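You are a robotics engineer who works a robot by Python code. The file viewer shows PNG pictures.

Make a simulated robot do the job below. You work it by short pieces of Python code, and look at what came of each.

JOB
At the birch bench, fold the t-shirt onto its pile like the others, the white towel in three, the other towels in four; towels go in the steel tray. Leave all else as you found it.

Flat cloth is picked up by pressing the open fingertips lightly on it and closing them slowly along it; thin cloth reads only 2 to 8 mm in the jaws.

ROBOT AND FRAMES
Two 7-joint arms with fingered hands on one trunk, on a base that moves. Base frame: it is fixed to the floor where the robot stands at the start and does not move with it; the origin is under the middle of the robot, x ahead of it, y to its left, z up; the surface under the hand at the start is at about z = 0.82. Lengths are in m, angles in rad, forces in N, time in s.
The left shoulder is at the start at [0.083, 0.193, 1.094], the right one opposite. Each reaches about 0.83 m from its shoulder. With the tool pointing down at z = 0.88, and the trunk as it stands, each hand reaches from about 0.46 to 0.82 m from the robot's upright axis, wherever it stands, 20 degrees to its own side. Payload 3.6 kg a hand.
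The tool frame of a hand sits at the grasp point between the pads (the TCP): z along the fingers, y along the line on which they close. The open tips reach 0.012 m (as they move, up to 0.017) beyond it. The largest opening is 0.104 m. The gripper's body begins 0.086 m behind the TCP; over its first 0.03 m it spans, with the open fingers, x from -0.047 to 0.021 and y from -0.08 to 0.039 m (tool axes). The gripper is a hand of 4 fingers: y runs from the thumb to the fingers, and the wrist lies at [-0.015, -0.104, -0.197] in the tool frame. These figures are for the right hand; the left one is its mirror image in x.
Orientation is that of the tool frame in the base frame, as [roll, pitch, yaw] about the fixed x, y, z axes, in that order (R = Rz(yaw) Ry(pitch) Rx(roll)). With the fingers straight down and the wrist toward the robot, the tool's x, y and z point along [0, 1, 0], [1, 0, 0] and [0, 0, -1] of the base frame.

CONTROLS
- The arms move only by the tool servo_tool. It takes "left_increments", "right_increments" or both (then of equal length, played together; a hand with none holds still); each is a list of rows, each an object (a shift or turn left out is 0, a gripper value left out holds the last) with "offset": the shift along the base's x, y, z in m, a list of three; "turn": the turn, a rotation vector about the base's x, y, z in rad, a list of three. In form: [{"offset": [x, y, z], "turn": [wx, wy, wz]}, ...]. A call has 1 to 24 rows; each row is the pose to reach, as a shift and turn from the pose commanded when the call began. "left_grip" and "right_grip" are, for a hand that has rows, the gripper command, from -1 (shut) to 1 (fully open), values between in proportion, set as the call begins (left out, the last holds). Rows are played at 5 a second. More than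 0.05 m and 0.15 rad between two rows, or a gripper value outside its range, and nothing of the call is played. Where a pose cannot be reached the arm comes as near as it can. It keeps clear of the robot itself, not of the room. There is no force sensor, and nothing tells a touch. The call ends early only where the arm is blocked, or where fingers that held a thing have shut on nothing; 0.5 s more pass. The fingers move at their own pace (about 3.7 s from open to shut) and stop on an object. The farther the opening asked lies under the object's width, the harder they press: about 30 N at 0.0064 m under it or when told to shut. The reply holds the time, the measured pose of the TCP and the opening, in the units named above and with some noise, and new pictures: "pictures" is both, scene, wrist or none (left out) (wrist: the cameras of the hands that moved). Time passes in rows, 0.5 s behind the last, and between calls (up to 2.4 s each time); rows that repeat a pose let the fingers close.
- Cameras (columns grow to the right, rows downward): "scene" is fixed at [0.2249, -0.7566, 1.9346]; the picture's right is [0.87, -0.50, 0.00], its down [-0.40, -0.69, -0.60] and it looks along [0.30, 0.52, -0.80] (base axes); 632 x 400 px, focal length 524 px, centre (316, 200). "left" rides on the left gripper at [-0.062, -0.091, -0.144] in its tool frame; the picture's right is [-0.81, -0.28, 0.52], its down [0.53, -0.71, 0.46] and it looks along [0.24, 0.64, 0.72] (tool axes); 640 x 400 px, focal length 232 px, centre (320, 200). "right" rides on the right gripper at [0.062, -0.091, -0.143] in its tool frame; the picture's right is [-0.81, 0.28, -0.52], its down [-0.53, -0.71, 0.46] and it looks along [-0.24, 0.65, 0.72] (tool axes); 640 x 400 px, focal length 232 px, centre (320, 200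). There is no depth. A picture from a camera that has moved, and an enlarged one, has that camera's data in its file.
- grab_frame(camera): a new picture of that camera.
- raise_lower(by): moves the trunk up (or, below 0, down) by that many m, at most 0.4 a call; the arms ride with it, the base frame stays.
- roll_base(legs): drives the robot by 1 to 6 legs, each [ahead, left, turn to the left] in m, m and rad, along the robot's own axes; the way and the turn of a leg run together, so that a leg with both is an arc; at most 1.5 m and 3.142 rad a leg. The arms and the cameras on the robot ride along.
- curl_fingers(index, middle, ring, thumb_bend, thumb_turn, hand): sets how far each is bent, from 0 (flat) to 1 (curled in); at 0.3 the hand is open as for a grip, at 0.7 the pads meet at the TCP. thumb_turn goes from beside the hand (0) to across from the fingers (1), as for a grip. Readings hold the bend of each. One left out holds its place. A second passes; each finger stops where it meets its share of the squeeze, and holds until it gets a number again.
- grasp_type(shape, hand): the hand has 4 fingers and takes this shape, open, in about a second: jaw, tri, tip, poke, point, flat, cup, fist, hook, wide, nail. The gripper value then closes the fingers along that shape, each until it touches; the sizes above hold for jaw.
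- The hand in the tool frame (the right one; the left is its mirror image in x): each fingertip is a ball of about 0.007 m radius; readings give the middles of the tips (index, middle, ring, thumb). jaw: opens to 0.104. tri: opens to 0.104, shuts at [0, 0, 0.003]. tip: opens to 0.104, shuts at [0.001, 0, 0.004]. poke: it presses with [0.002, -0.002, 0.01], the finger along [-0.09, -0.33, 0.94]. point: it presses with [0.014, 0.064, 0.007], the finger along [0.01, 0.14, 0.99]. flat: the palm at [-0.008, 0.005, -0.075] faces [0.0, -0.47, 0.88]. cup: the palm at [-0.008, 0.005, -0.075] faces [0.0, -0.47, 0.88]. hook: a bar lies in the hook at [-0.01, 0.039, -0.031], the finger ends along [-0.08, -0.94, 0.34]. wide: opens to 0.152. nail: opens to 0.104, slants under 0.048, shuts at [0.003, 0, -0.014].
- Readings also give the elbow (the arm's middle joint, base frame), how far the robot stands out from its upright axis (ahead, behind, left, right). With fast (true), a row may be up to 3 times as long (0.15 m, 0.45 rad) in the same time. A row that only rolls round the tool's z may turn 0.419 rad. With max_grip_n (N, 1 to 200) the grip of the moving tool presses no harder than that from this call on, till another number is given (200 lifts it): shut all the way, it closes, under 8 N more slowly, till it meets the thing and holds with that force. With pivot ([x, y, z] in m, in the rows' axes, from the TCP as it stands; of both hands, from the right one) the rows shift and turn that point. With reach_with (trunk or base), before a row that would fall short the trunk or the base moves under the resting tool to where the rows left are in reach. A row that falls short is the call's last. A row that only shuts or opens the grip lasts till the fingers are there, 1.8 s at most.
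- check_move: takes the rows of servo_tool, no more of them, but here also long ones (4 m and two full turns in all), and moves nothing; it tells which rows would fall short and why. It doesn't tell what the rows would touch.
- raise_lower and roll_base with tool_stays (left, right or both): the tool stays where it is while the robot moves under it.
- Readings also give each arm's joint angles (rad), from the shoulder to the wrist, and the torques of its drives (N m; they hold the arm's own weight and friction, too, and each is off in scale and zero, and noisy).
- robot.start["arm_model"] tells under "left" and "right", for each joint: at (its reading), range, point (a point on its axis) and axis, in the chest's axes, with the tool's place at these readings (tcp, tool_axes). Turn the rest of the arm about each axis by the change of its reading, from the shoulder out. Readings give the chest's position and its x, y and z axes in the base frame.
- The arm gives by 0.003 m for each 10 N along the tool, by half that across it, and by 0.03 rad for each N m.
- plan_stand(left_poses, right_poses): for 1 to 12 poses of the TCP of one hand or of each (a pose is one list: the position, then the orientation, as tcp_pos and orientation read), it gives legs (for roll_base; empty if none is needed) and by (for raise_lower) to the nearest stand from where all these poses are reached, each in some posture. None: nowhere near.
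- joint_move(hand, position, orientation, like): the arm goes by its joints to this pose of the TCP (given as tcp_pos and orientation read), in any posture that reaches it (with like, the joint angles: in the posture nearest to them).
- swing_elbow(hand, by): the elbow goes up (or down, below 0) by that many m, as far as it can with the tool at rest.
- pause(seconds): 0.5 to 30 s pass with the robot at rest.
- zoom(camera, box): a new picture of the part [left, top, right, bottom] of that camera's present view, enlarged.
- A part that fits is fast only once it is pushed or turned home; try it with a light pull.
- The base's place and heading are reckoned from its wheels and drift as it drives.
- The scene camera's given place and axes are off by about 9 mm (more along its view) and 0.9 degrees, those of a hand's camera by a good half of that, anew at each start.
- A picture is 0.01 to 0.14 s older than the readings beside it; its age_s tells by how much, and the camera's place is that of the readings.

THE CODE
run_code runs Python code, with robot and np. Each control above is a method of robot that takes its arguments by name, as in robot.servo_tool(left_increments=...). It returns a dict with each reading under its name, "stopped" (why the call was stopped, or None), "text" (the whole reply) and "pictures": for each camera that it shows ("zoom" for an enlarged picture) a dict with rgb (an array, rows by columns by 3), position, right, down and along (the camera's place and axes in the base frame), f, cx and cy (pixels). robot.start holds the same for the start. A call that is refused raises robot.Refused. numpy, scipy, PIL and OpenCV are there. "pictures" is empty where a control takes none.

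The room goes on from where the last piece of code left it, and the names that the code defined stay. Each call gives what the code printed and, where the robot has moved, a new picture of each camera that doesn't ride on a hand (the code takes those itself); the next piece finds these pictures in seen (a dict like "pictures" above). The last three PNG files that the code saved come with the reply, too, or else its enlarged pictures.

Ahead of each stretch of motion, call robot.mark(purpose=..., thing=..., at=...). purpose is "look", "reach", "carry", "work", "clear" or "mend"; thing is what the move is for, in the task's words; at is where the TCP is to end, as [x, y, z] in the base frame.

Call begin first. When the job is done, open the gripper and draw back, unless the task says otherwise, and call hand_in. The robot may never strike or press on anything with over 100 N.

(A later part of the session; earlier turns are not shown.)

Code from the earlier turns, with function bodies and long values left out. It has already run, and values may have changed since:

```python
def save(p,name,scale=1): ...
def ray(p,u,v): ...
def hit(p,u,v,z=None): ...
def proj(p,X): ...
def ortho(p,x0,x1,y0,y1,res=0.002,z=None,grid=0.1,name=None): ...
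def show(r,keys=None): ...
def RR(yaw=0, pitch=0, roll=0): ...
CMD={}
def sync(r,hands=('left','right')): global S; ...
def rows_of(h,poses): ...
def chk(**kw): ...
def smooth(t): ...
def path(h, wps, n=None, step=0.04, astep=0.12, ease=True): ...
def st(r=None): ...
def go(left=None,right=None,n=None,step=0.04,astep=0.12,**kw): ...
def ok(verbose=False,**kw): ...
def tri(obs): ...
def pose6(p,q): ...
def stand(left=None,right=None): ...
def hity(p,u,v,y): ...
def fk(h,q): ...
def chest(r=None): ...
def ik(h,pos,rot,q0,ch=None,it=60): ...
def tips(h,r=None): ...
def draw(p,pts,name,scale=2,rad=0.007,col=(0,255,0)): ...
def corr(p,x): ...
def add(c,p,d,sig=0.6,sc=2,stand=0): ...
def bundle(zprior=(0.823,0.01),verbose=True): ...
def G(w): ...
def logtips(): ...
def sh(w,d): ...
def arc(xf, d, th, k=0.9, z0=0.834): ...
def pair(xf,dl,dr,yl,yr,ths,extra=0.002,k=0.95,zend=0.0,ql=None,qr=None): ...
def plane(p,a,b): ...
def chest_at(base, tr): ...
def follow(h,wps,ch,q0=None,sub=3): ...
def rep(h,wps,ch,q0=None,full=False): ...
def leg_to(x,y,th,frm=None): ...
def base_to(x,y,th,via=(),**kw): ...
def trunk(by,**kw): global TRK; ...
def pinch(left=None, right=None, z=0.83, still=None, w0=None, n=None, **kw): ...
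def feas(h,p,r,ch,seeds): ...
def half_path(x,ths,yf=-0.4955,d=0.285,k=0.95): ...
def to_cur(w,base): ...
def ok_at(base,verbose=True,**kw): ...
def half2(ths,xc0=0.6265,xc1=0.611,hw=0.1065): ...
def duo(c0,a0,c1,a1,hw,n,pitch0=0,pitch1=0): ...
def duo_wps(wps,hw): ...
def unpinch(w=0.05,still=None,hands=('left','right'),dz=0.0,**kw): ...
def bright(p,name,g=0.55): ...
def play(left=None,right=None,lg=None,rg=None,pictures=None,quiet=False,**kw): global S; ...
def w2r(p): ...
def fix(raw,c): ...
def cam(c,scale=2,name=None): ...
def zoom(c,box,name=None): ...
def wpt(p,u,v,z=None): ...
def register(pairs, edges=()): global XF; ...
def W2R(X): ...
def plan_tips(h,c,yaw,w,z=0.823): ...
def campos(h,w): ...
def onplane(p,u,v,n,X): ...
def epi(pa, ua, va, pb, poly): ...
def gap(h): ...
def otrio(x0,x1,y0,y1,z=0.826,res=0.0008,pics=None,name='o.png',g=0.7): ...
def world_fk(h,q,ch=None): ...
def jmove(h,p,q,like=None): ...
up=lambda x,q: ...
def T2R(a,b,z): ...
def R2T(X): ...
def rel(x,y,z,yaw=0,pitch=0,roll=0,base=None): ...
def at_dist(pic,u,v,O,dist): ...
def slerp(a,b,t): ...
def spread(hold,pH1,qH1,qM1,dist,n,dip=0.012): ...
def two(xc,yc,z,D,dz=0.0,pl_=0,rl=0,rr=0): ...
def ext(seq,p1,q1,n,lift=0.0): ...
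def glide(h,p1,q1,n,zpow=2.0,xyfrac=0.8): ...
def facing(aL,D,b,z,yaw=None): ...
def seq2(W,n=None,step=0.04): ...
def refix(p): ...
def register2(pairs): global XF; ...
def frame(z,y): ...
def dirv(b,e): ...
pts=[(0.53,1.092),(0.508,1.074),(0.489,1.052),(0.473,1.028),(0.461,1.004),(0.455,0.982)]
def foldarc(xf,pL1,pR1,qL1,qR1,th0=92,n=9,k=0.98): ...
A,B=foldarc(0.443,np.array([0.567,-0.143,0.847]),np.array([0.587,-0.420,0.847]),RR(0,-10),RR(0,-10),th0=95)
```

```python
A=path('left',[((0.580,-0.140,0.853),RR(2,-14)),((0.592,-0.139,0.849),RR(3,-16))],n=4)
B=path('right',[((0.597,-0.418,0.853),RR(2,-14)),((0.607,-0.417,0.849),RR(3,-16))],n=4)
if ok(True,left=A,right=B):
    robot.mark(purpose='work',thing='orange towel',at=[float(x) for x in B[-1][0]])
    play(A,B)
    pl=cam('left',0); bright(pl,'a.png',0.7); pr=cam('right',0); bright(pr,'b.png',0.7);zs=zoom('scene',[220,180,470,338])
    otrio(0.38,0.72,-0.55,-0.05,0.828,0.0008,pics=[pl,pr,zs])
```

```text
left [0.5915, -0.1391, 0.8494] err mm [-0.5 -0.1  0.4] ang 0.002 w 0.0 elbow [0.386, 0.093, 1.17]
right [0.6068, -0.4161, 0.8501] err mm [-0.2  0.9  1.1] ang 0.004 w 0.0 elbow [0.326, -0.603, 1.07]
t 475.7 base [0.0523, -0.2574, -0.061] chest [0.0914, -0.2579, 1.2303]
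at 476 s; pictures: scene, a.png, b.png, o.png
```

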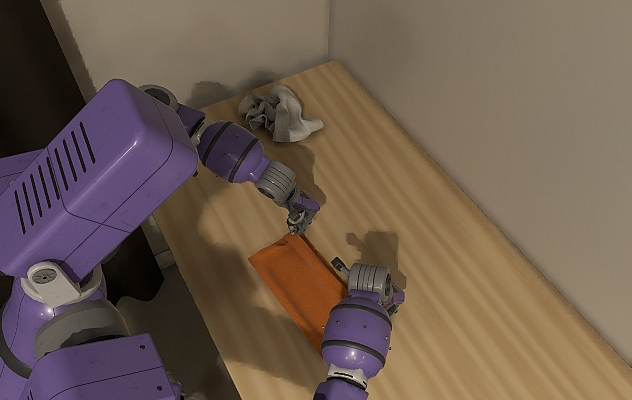

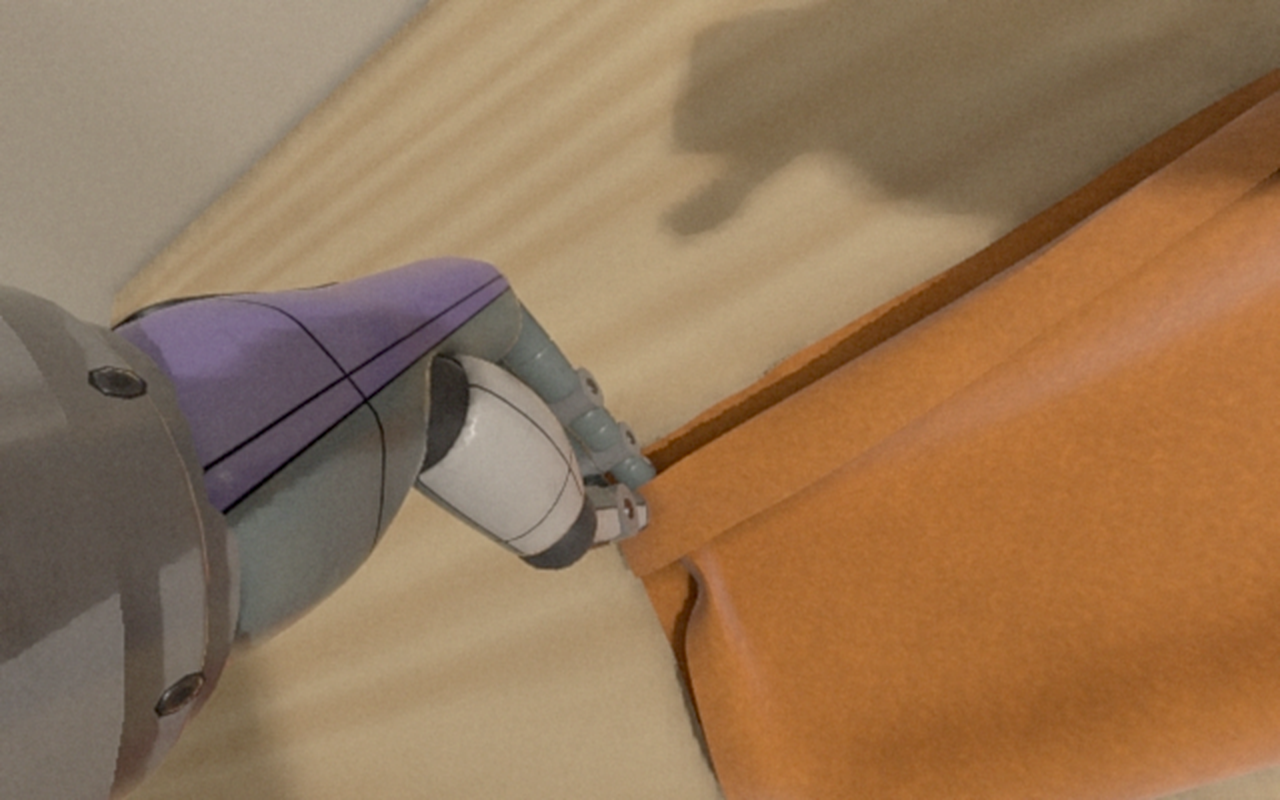

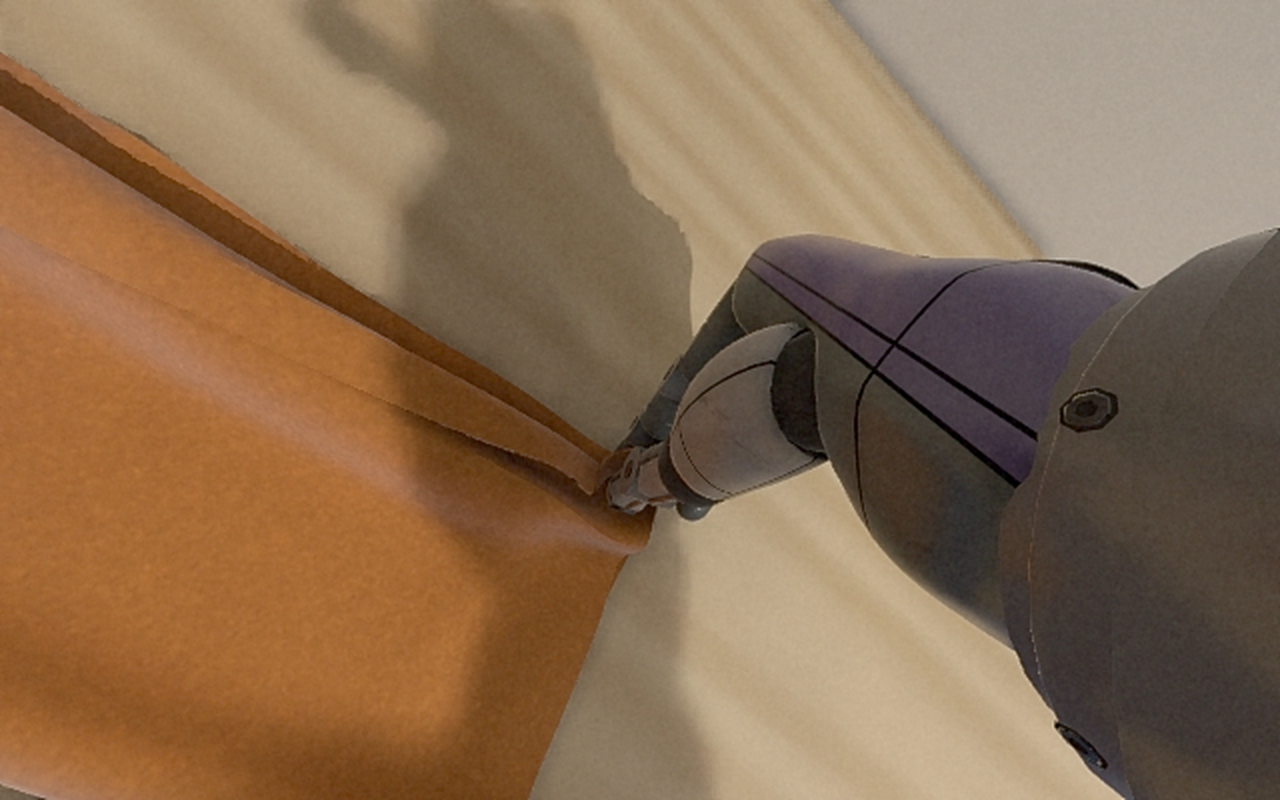

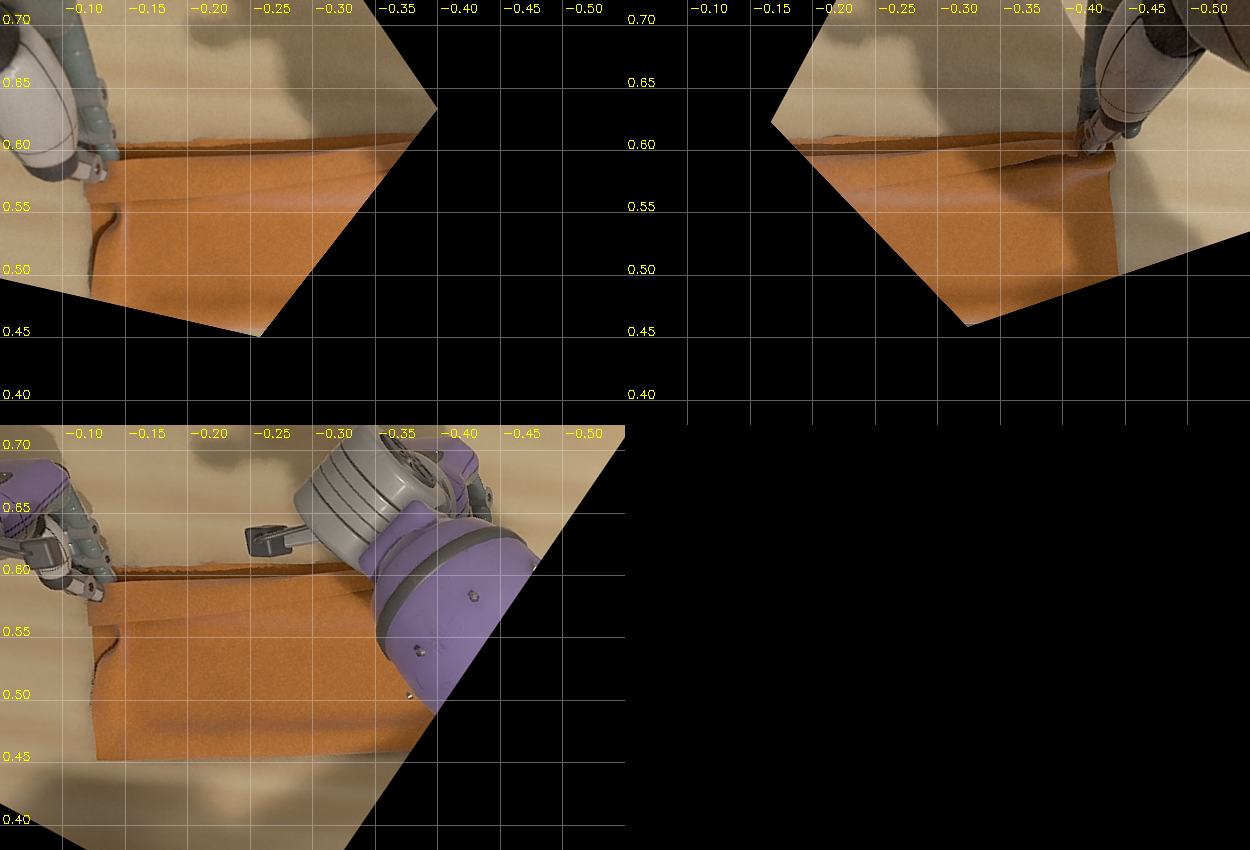

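```python
pL0,qL0=CMD['left'];pR0,qR0=CMD['right'];A=[];B=[]
for k,a in enumerate((22,38,54,69,82,93,101)):
    t=(k+1)/7;c_,s_=np.cos(np.radians(a)),np.sin(np.radians(a))
    A.append((np.array([0.453+0.146*c_,-0.139-0.008*t,0.83+0.149*s_]),RR(3-4*t,-16+2*t,-8*t)))
    B.append((np.array([0.455+0.157*c_,-0.417-0.008*t,0.83+0.160*s_]),RR(3-4*t,-16+2*t,5*t)))
A+=[(np.array([0.420,-0.148,0.966]),RR(-1,-14,-8)),(np.array([0.421,-0.148,0.956]),RR(-1,-14,-8))]
B+=[(np.array([0.421,-0.4255,0.977]),RR(-1,-14,5)),(np.array([0.422,-0.4255,0.967]),RR(-1,-14,5))]
print([np.linalg.norm(a[0]-b[0]).round(4) for a,b in zip(A,B)])
print(rep('left',A,chest(),full=True));print(rep('right',B,chest(),full=True));print(ok(True,left=A,right=B))
```

```text
[np.float64(0.2783), np.float64(0.2783), np.float64(0.2783), np.float64(0.2783), np.float64(0.2782), np.float64(0.2782), np.float64(0.2782), np.float64(0.2777), np.float64(0.2777)]
    [ 0.59 -0.14  0.89] 0.000 [ 1.86  0.73 -1.79  1.7   1.08 -1.13  1.25] [0.38 0.1  1.19]
    [ 0.57 -0.14  0.92] 0.000 [ 1.92  0.79 -1.77  1.84  1.11 -1.19  1.28] [0.37 0.12 1.2 ]
    [ 0.54 -0.14  0.95] 0.000 [ 1.96  0.86 -1.74  2.    1.13 -1.25  1.34] [0.36 0.14 1.22]
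    [ 0.51 -0.14  0.97] 0.000 [ 1.99  0.93 -1.73  2.15  1.14 -1.29  1.41] [0.35 0.15 1.22]
    [ 0.47 -0.14  0.98] 0.000 [ 2.    0.98 -1.72  2.28  1.12 -1.32  1.48] [0.33 0.16 1.22]
    [ 0.45 -0.15  0.98] 0.000 [ 2.    1.02 -1.72  2.39  1.1  -1.33  1.54] [0.32 0.17 1.22]
    [ 0.43 -0.15  0.98] 0.000 [ 1.98  1.05 -1.73  2.47  1.06 -1.33  1.59] [0.32 0.18 1.22]
    [ 0.42 -0.15  0.97] 0.000 [ 1.96  1.05 -1.75  2.48  1.01 -1.32  1.62] [0.32 0.18 1.21]
    [ 0.42 -0.15  0.96] 0.000 [ 1.93  1.04 -1.76  2.47  0.98 -1.31  1.62] [0.32 0.18 1.21]
ok ok ok ok ok ok ok ok ok
    [ 0.6  -0.42  0.89] 0.000 [ 1.39  0.58 -1.06  1.55  0.85 -1.41  0.72] [ 0.33 -0.61  1.08]
    [ 0.58 -0.42  0.93] 0.000 [ 1.41  0.64 -1.03  1.7   0.9  -1.51  0.79] [ 0.32 -0.63  1.09]
    [ 0.55 -0.42  0.96] 0.000 [ 1.41  0.71 -0.99  1.87  0.94 -1.6   0.87] [ 0.31 -0.65  1.1 ]
    [ 0.51 -0.42  0.98] 0.000 [ 1.4   0.78 -0.95  2.04  0.98 -1.66  0.97] [ 0.29 -0.67  1.11]
    [ 0.48 -0.42  0.99] 0.000 [ 1.37  0.85 -0.92  2.19  1.01 -1.69  1.06] [ 0.28 -0.68  1.11]
    [ 0.45 -0.42  0.99] 0.000 [ 1.33  0.91 -0.9   2.31  1.03 -1.7   1.13] [ 0.26 -0.69  1.11]
    [ 0.43 -0.42  0.99] 0.000 [ 1.29  0.96 -0.89  2.4   1.03 -1.69  1.19] [ 0.25 -0.7   1.11]
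    [ 0.42 -0.43  0.98] 0.000 [ 1.26  0.97 -0.9   2.41  1.   -1.67  1.2 ] [ 0.24 -0.7   1.11]
    [ 0.42 -0.43  0.97] 0.000 [ 1.24  0.97 -0.91  2.4   0.96 -1.64  1.19] [ 0.24 -0.7   1.11]
ok ok ok ok ok ok ok ok ok
True
at 476 s; pictures: scene
```

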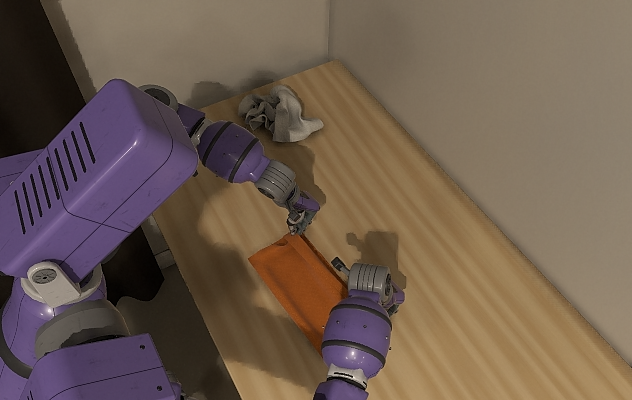

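```python
keep={h:CMD[h] for h in CMD}
CMD['left']=A[-1];CMD['right']=B[-1]
A2,B2=foldarc(0.435,np.array([0.577,-0.140,0.848]),np.array([0.594,-0.4175,0.848]),RR(3,-16),RR(3,-16),th0=88,k=0.92)
CMD.update(keep)
A3,B3=A+A2,B+B2
if ok(True,left=A3,right=B3):
    robot.mark(purpose='mend',thing='orange towel',at=[float(x) for x in B3[-1][0]])
    play(A3,B3)
    pl=cam('left',0); bright(pl,'a.png',0.7); pr=cam('right',0); bright(pr,'b.png',0.7);zs=zoom('scene',[220,180,470,338])
    otrio(0.38,0.72,-0.55,-0.05,0.828,0.0008,pics=[pl,pr,zs])
```

```text
[ 0.446 -0.147  0.955] [ 0.449 -0.424  0.967] 0.2778 0.126 0.137
[ 0.468 -0.146  0.949] [ 0.474 -0.423  0.96 ] 0.2778 0.123 0.136
[ 0.488 -0.144  0.94 ] [ 0.496 -0.422  0.951] 0.2778 0.122 0.135
[ 0.507 -0.143  0.93 ] [ 0.516 -0.421  0.94 ] 0.2778 0.123 0.137
[ 0.524 -0.142  0.919] [ 0.535 -0.419  0.927] 0.2779 0.126 0.139
[ 0.54  -0.141  0.905] [ 0.553 -0.418  0.912] 0.2779 0.129 0.144
[ 0.555 -0.14   0.889] [ 0.569 -0.418  0.895] 0.2779 0.134 0.149
[ 0.568 -0.14   0.87 ] [ 0.584 -0.418  0.873] 0.278 0.139 0.155
[ 0.577 -0.14   0.848] [ 0.594 -0.418  0.848] 0.278 0.143 0.16
left [0.5764, -0.1399, 0.848] err mm [-0.6  0.1  0. ] ang 0.006 w 0.0 elbow [0.384, 0.098, 1.173]
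right [0.5935, -0.4166, 0.8481] err mm [-0.5  0.9  0.1] ang 0.006 w 0.0 elbow [0.318, -0.608, 1.064]
t 479.9 base [0.0523, -0.2574, -0.061] chest [0.0913, -0.2578, 1.2303]
at 480 s; pictures: scene, a.png, b.png, o.png
```

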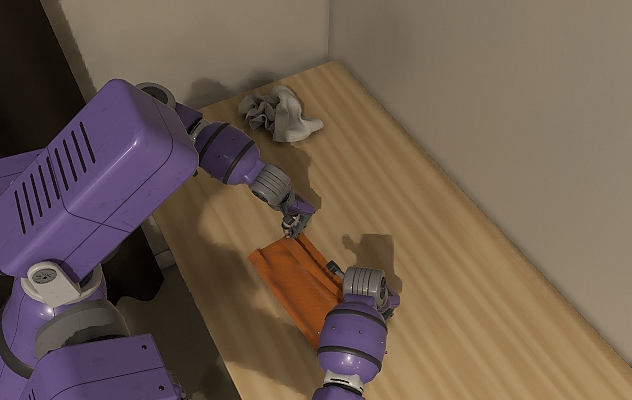

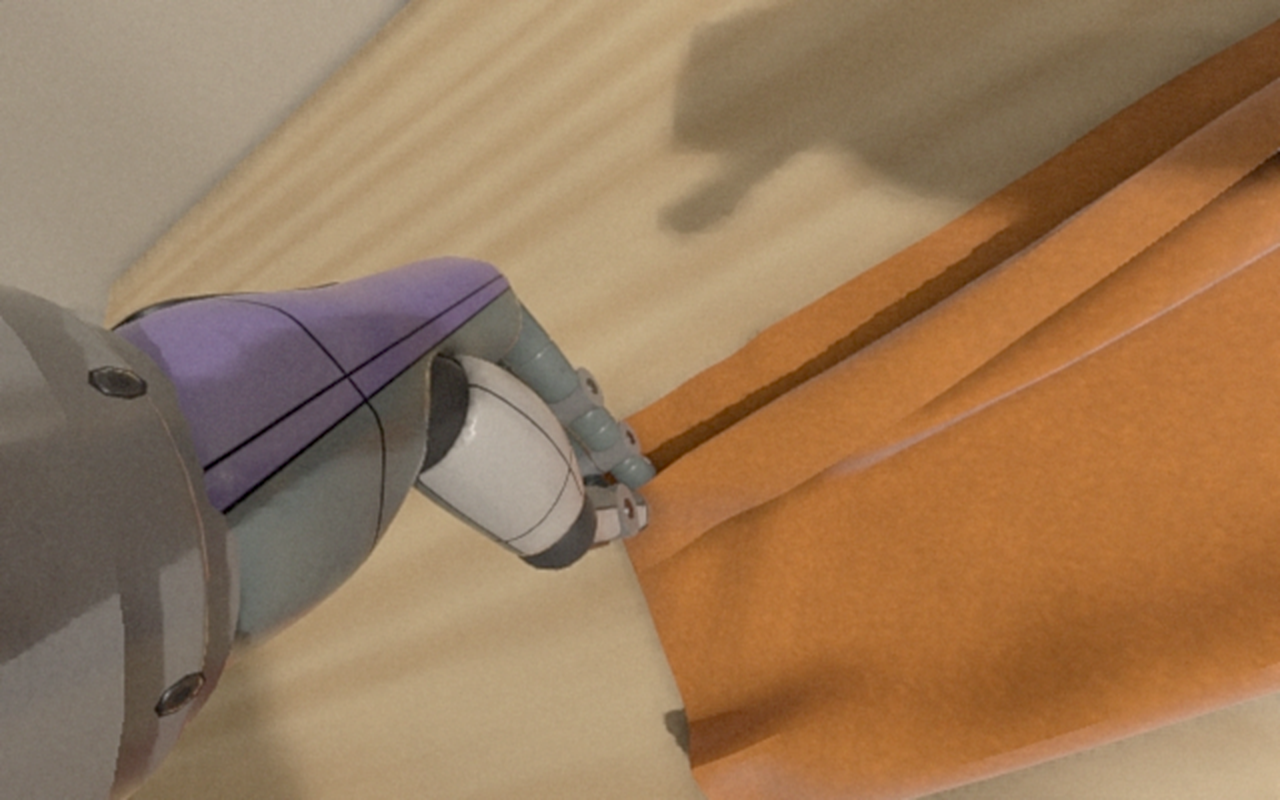

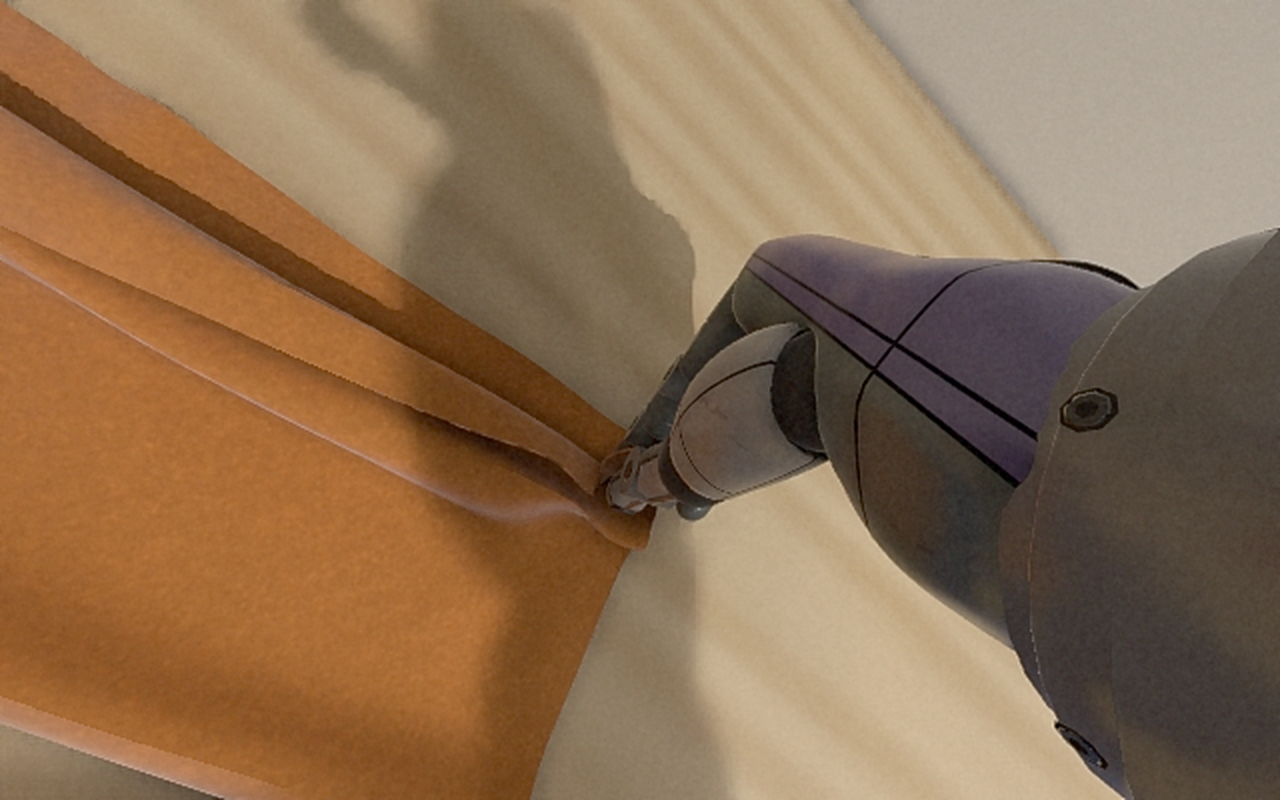

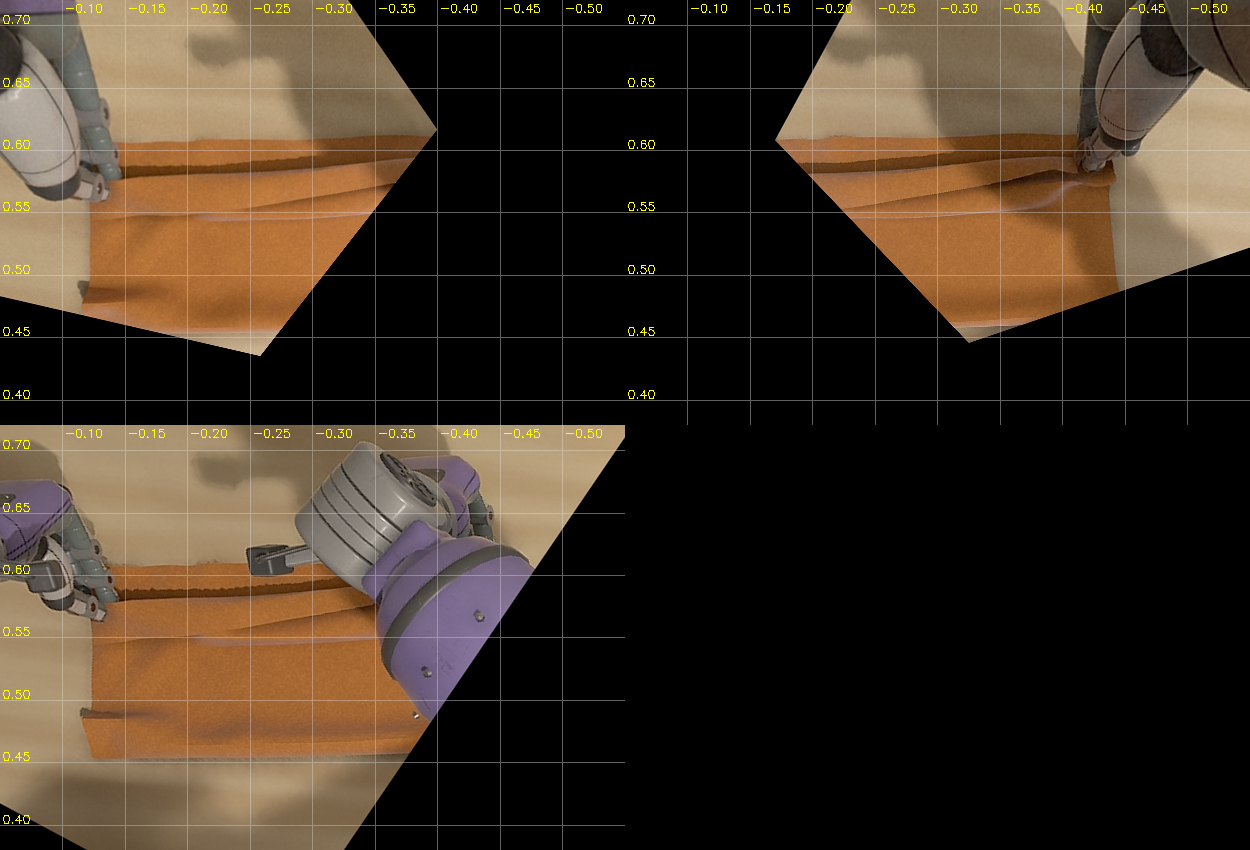

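```python
A=path('left',[((0.588,-0.139,0.852),RR(3,-20)),((0.598,-0.138,0.850),RR(3,-24))],n=3)
B=path('right',[((0.605,-0.4165,0.852),RR(3,-20)),((0.616,-0.4155,0.850),RR(3,-24))],n=3)
robot.mark(purpose='work',thing='orange towel',at=[float(x) for x in B[-1][0]])
play(A,B,quiet=True)
A=path('left',[((0.604,-0.138,0.856),RR(3,-8))],n=8);B=path('right',[((0.626,-0.4155,0.853),RR(3,-8))],n=8)
robot.mark(purpose='clear',thing='orange towel',at=[float(x) for x in B[-1][0]])
play(A,B,lg=G(0.045),rg=G(0.045))
pl=cam('left',0); bright(pl,'a.png',0.7); pr=cam('right',0); bright(pr,'b.png',0.7);zs=zoom('scene',[220,180,470,338])
otrio(0.38,0.72,-0.55,-0.05,0.828,0.0008,pics=[pl,pr,zs])
```

```text
left [0.6036, -0.1377, 0.8566] err mm [-0.4  0.3  0.6] ang 0.004 w 0.0437 elbow [0.383, 0.1, 1.174]
right [0.6253, -0.4148, 0.8536] err mm [-0.7  0.7  0.6] ang 0.005 w 0.0455 elbow [0.319, -0.608, 1.065]
t 483.3 base [0.0523, -0.2574, -0.061] chest [0.0913, -0.2579, 1.2308]
at 483 s; pictures: scene, a.png, b.png, o.png
```

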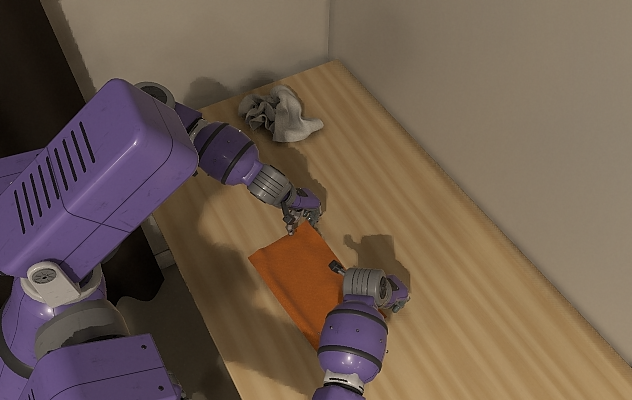

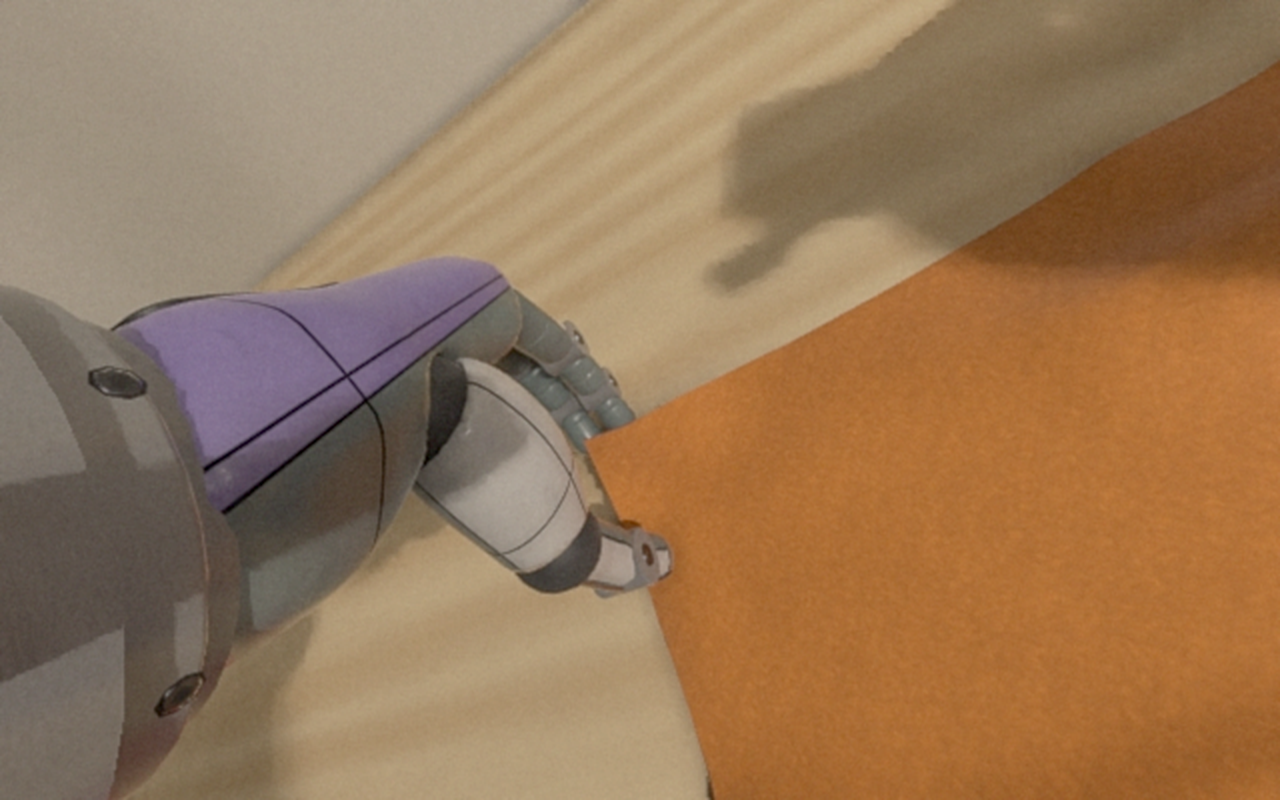

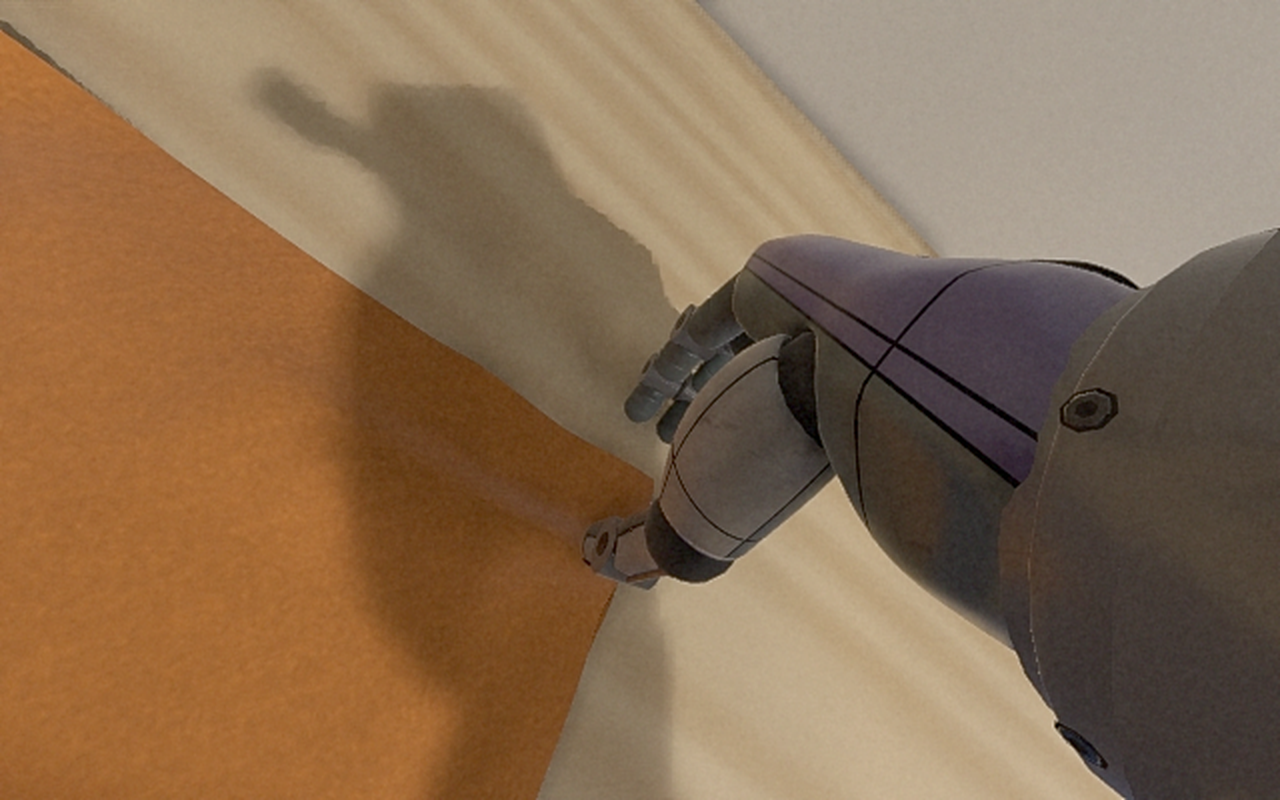

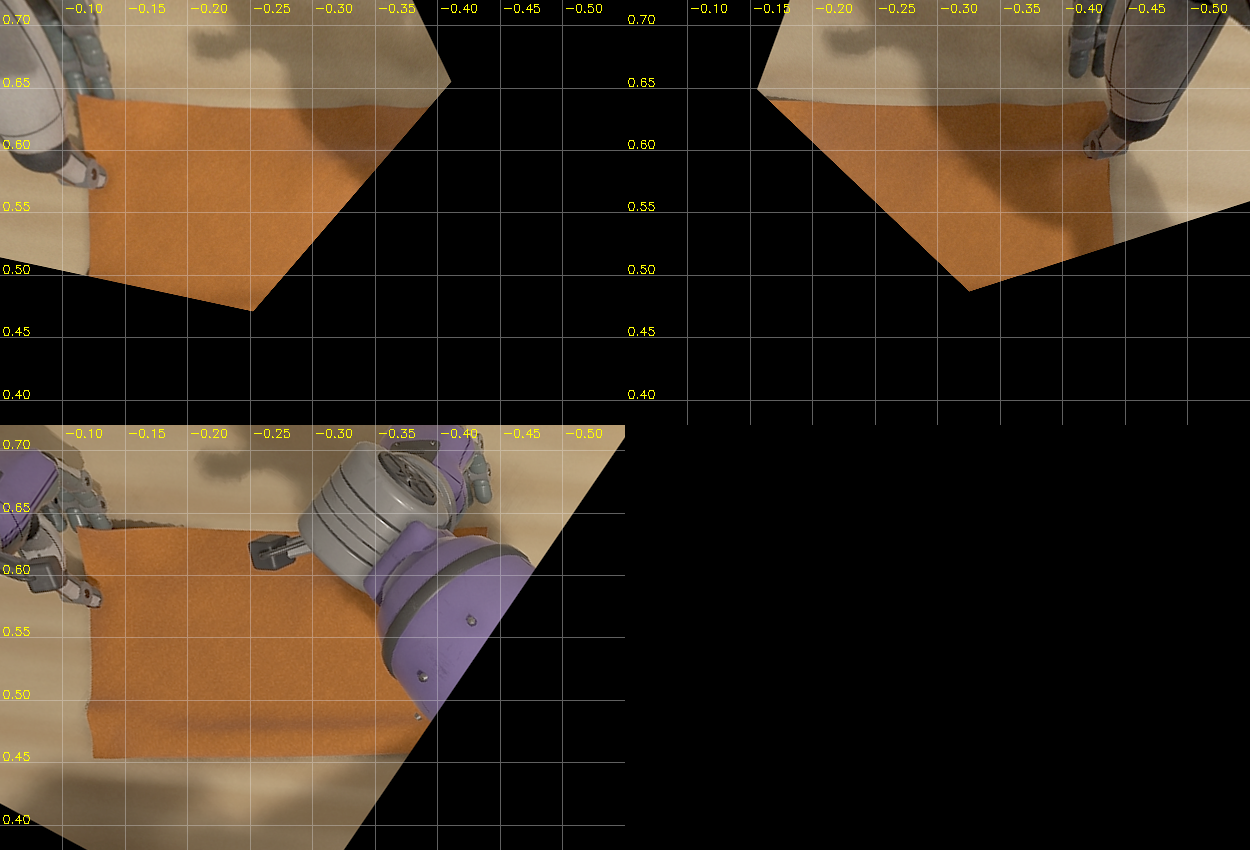

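```python
pL0,qL0=CMD['left'];pR0,qR0=CMD['right']
A=[(pL0+[0.01,0,0.001],qL0),(pL0+[0.022,0,0.006],qL0),(pL0+[0.028,-0.002,0.025],qL0)]
B=[(pR0+[0.003,0,0.004],qR0),(pR0+[0.006,0,0.015],qR0),(pR0+[0.008,0.002,0.032],qR0)]
ext(A,(0.545,-0.205,0.945),RR(-42),6); ext(B,(0.61,-0.375,0.945),RR(46),6)
if ok(True,left=A,right=B):
    robot.mark(purpose='reach',thing='orange towel',at=[0.476,-0.296,0.833])
    play(A,B)
    pl=cam('left',0); bright(pl,'a.png',0.7); pr=cam('right',0); bright(pr,'b.png',0.7);zs=zoom('scene',[220,180,470,338])
    otrio(0.38,0.72,-0.55,-0.05,0.826,0.0008,pics=[pl,pr,zs])
```

```text
left [0.5449, -0.2041, 0.945] err mm [-0.1  0.9  0. ] ang 0.002 w 0.0437 elbow [0.364, 0.132, 1.218]
right [0.6098, -0.3745, 0.9455] err mm [-0.2  0.5  0.5] ang 0.006 w 0.0455 elbow [0.322, -0.634, 1.099]
t 485.5 base [0.0524, -0.2574, -0.061] chest [0.0919, -0.2578, 1.2295]
at 485 s; pictures: scene, a.png, b.png, o.png
```

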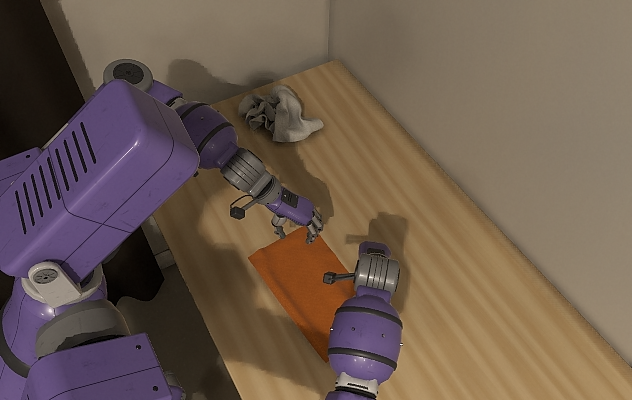

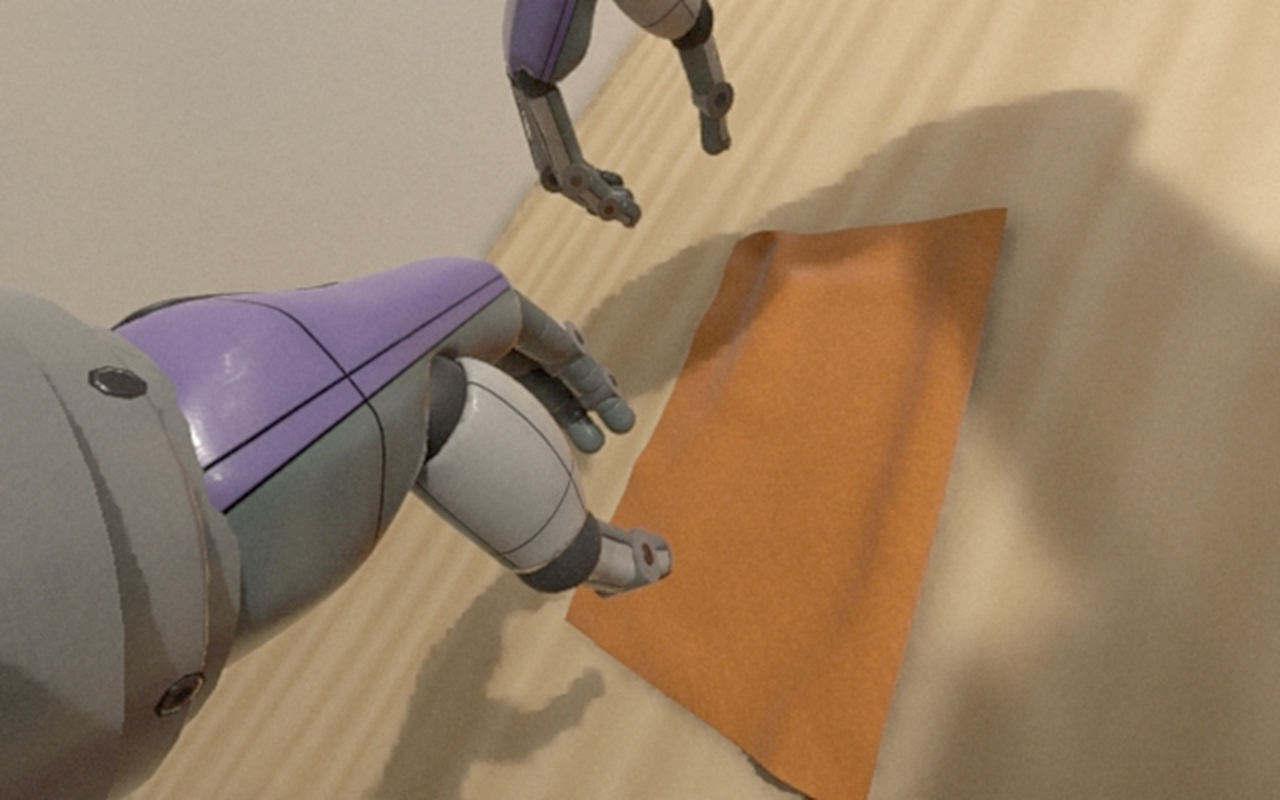

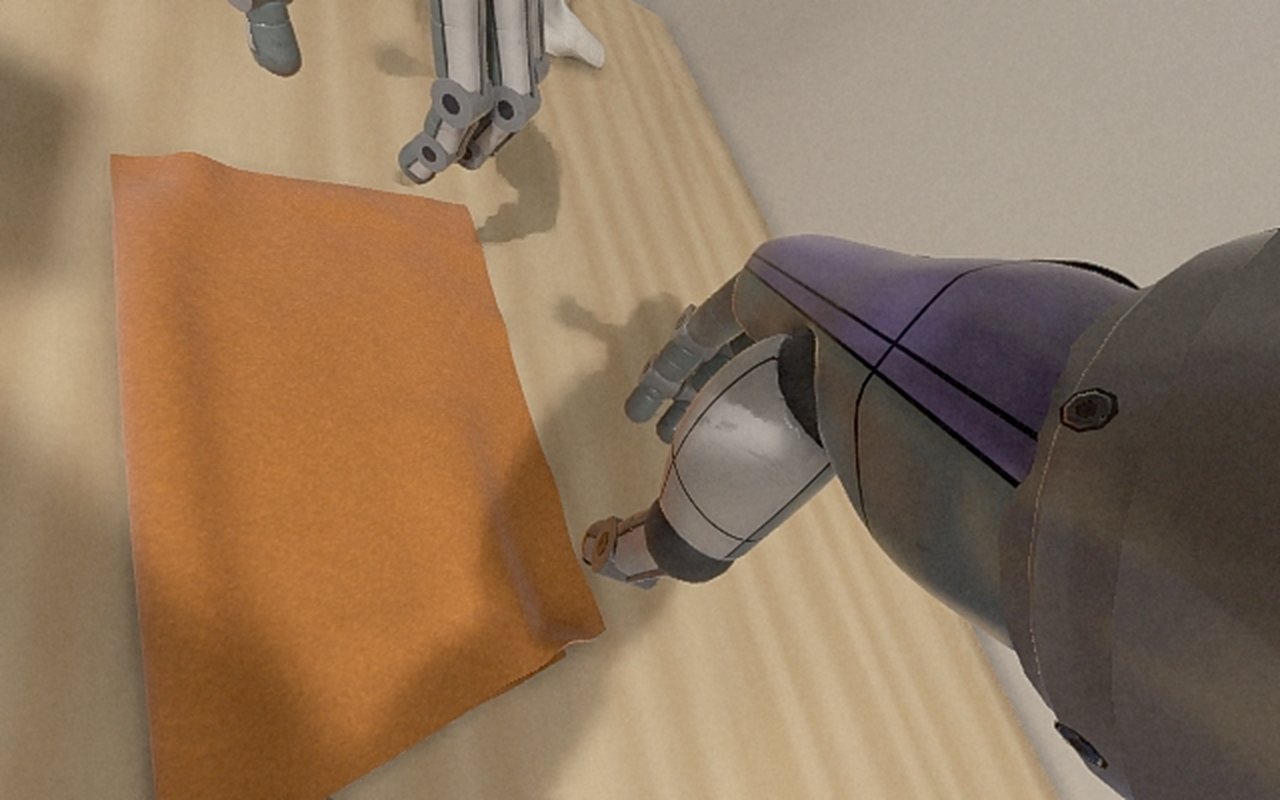

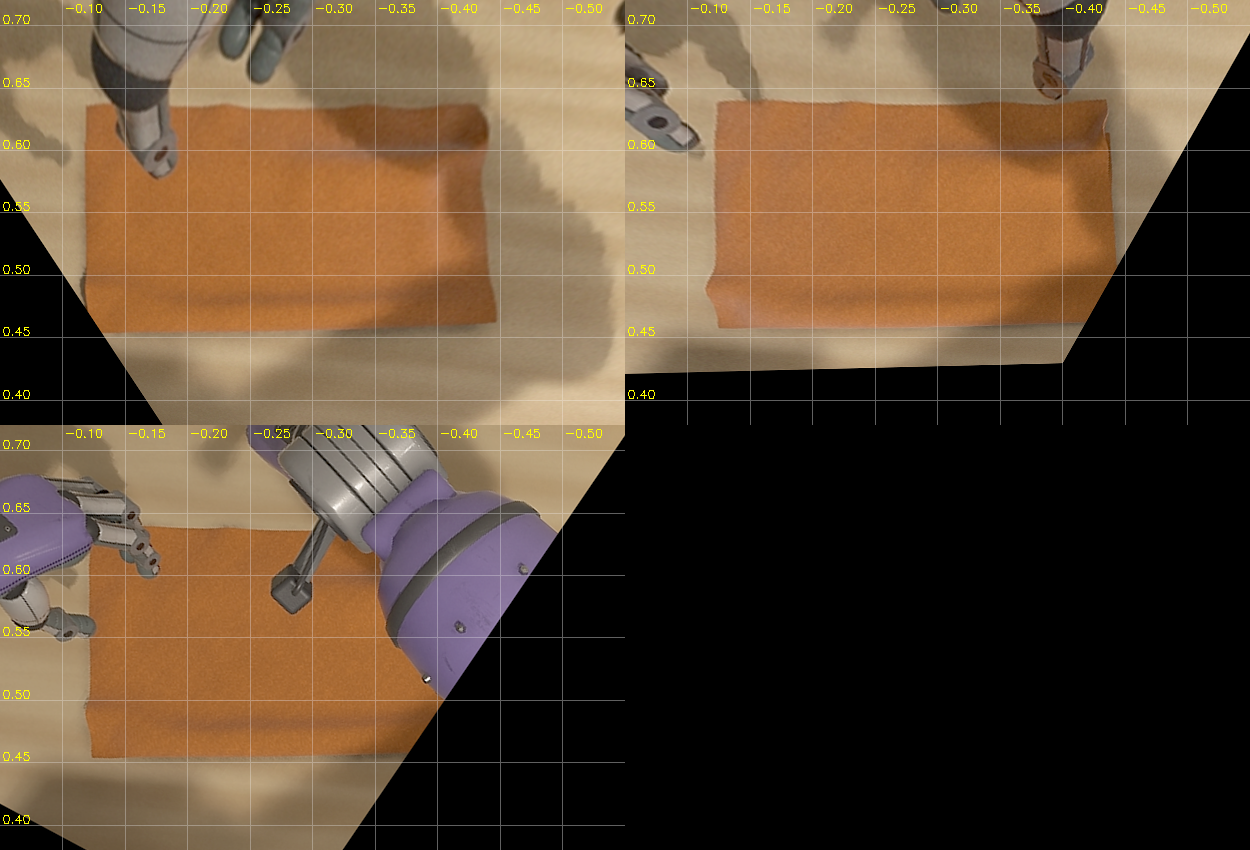

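```python
gL=np.array([0.479,-0.294,0.833]);gR=np.array([0.594,-0.290,0.833]);qL=RR(-88.5,1);qR=RR(91.5,1)
A=glide('left',gL+[0,0,0.012],qL,8,1.4,0.87)+[(gL,qL)]
B=glide('right',gR+[0,0,0.012],qR,8,1.4,0.87)+[(gR,qR)]
if ok(True,left=A,right=B):
    robot.mark(purpose='reach',thing='orange towel',at=[float(x) for x in gL])
    r=play(A,B)
    if not r.get('bad'):
        r=pinch(True,True,z=0.830,max_grip_n=15)
        print(gap('left'),gap('right'))
        if gap('left')[0]>0.0145 and gap('right')[0]>0.0145:
            zz=[0.842,0.858,0.88,0.905,0.93]
            A=[(np.r_[gL[:2],z],qL) for z in zz];B=[(np.r_[gR[:2],z],qR) for z in zz]
            robot.mark(purpose='carry',thing='orange towel',at=[0.30,-1.44,0.88])
            r=play(A,B); print(gap('left'),gap('right'))
    pl=cam('left',0); bright(pl,'a.png',0.7); pr=cam('right',0); bright(pr,'b.png',0.7)
```

```text
left [0.4784, -0.2939, 0.8335] err mm [-0.6  0.1  0.5] ang 0.006 w 0.044 elbow [0.404, 0.055, 1.165]
right [0.5938, -0.2896, 0.8339] err mm [-0.2  0.4  0.9] ang 0.003 w 0.0457 elbow [0.357, -0.529, 1.064]
t 487.8 base [0.0523, -0.2574, -0.061] chest [0.091, -0.2578, 1.2308]
left [0.4786, -0.2943, 0.8331] err mm [-0.4 -0.3  3.1] ang 0.006 w 0.0 elbow [0.404, 0.054, 1.164]
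right [0.5928, -0.2884, 0.8341] err mm [-1.2  1.6  4.1] ang 0.000 w 0.0 elbow [0.357, -0.528, 1.063]
t 490.7 base [0.0523, -0.2574, -0.061] chest [0.0902, -0.2577, 1.2308]
[0.0173 0.0193 0.0168 0.0163] [0.017  0.0193 0.0165 0.0148]
left [0.4786, -0.2938, 0.9304] err mm [-0.4  0.2  0.4] ang 0.002 w 0.0 elbow [0.401, 0.074, 1.219]
right [0.5933, -0.2897, 0.9307] err mm [-0.7  0.3  0.7] ang 0.003 w 0.0 elbow [0.368, -0.552, 1.101]
t 492.3 base [0.0523, -0.2574, -0.061] chest [0.0912, -0.2579, 1.2314]
[0.0177 0.0185 0.0136 0.0152] [0.017  0.0193 0.0165 0.0148]
at 492 s; pictures: scene, a.png, b.png
```

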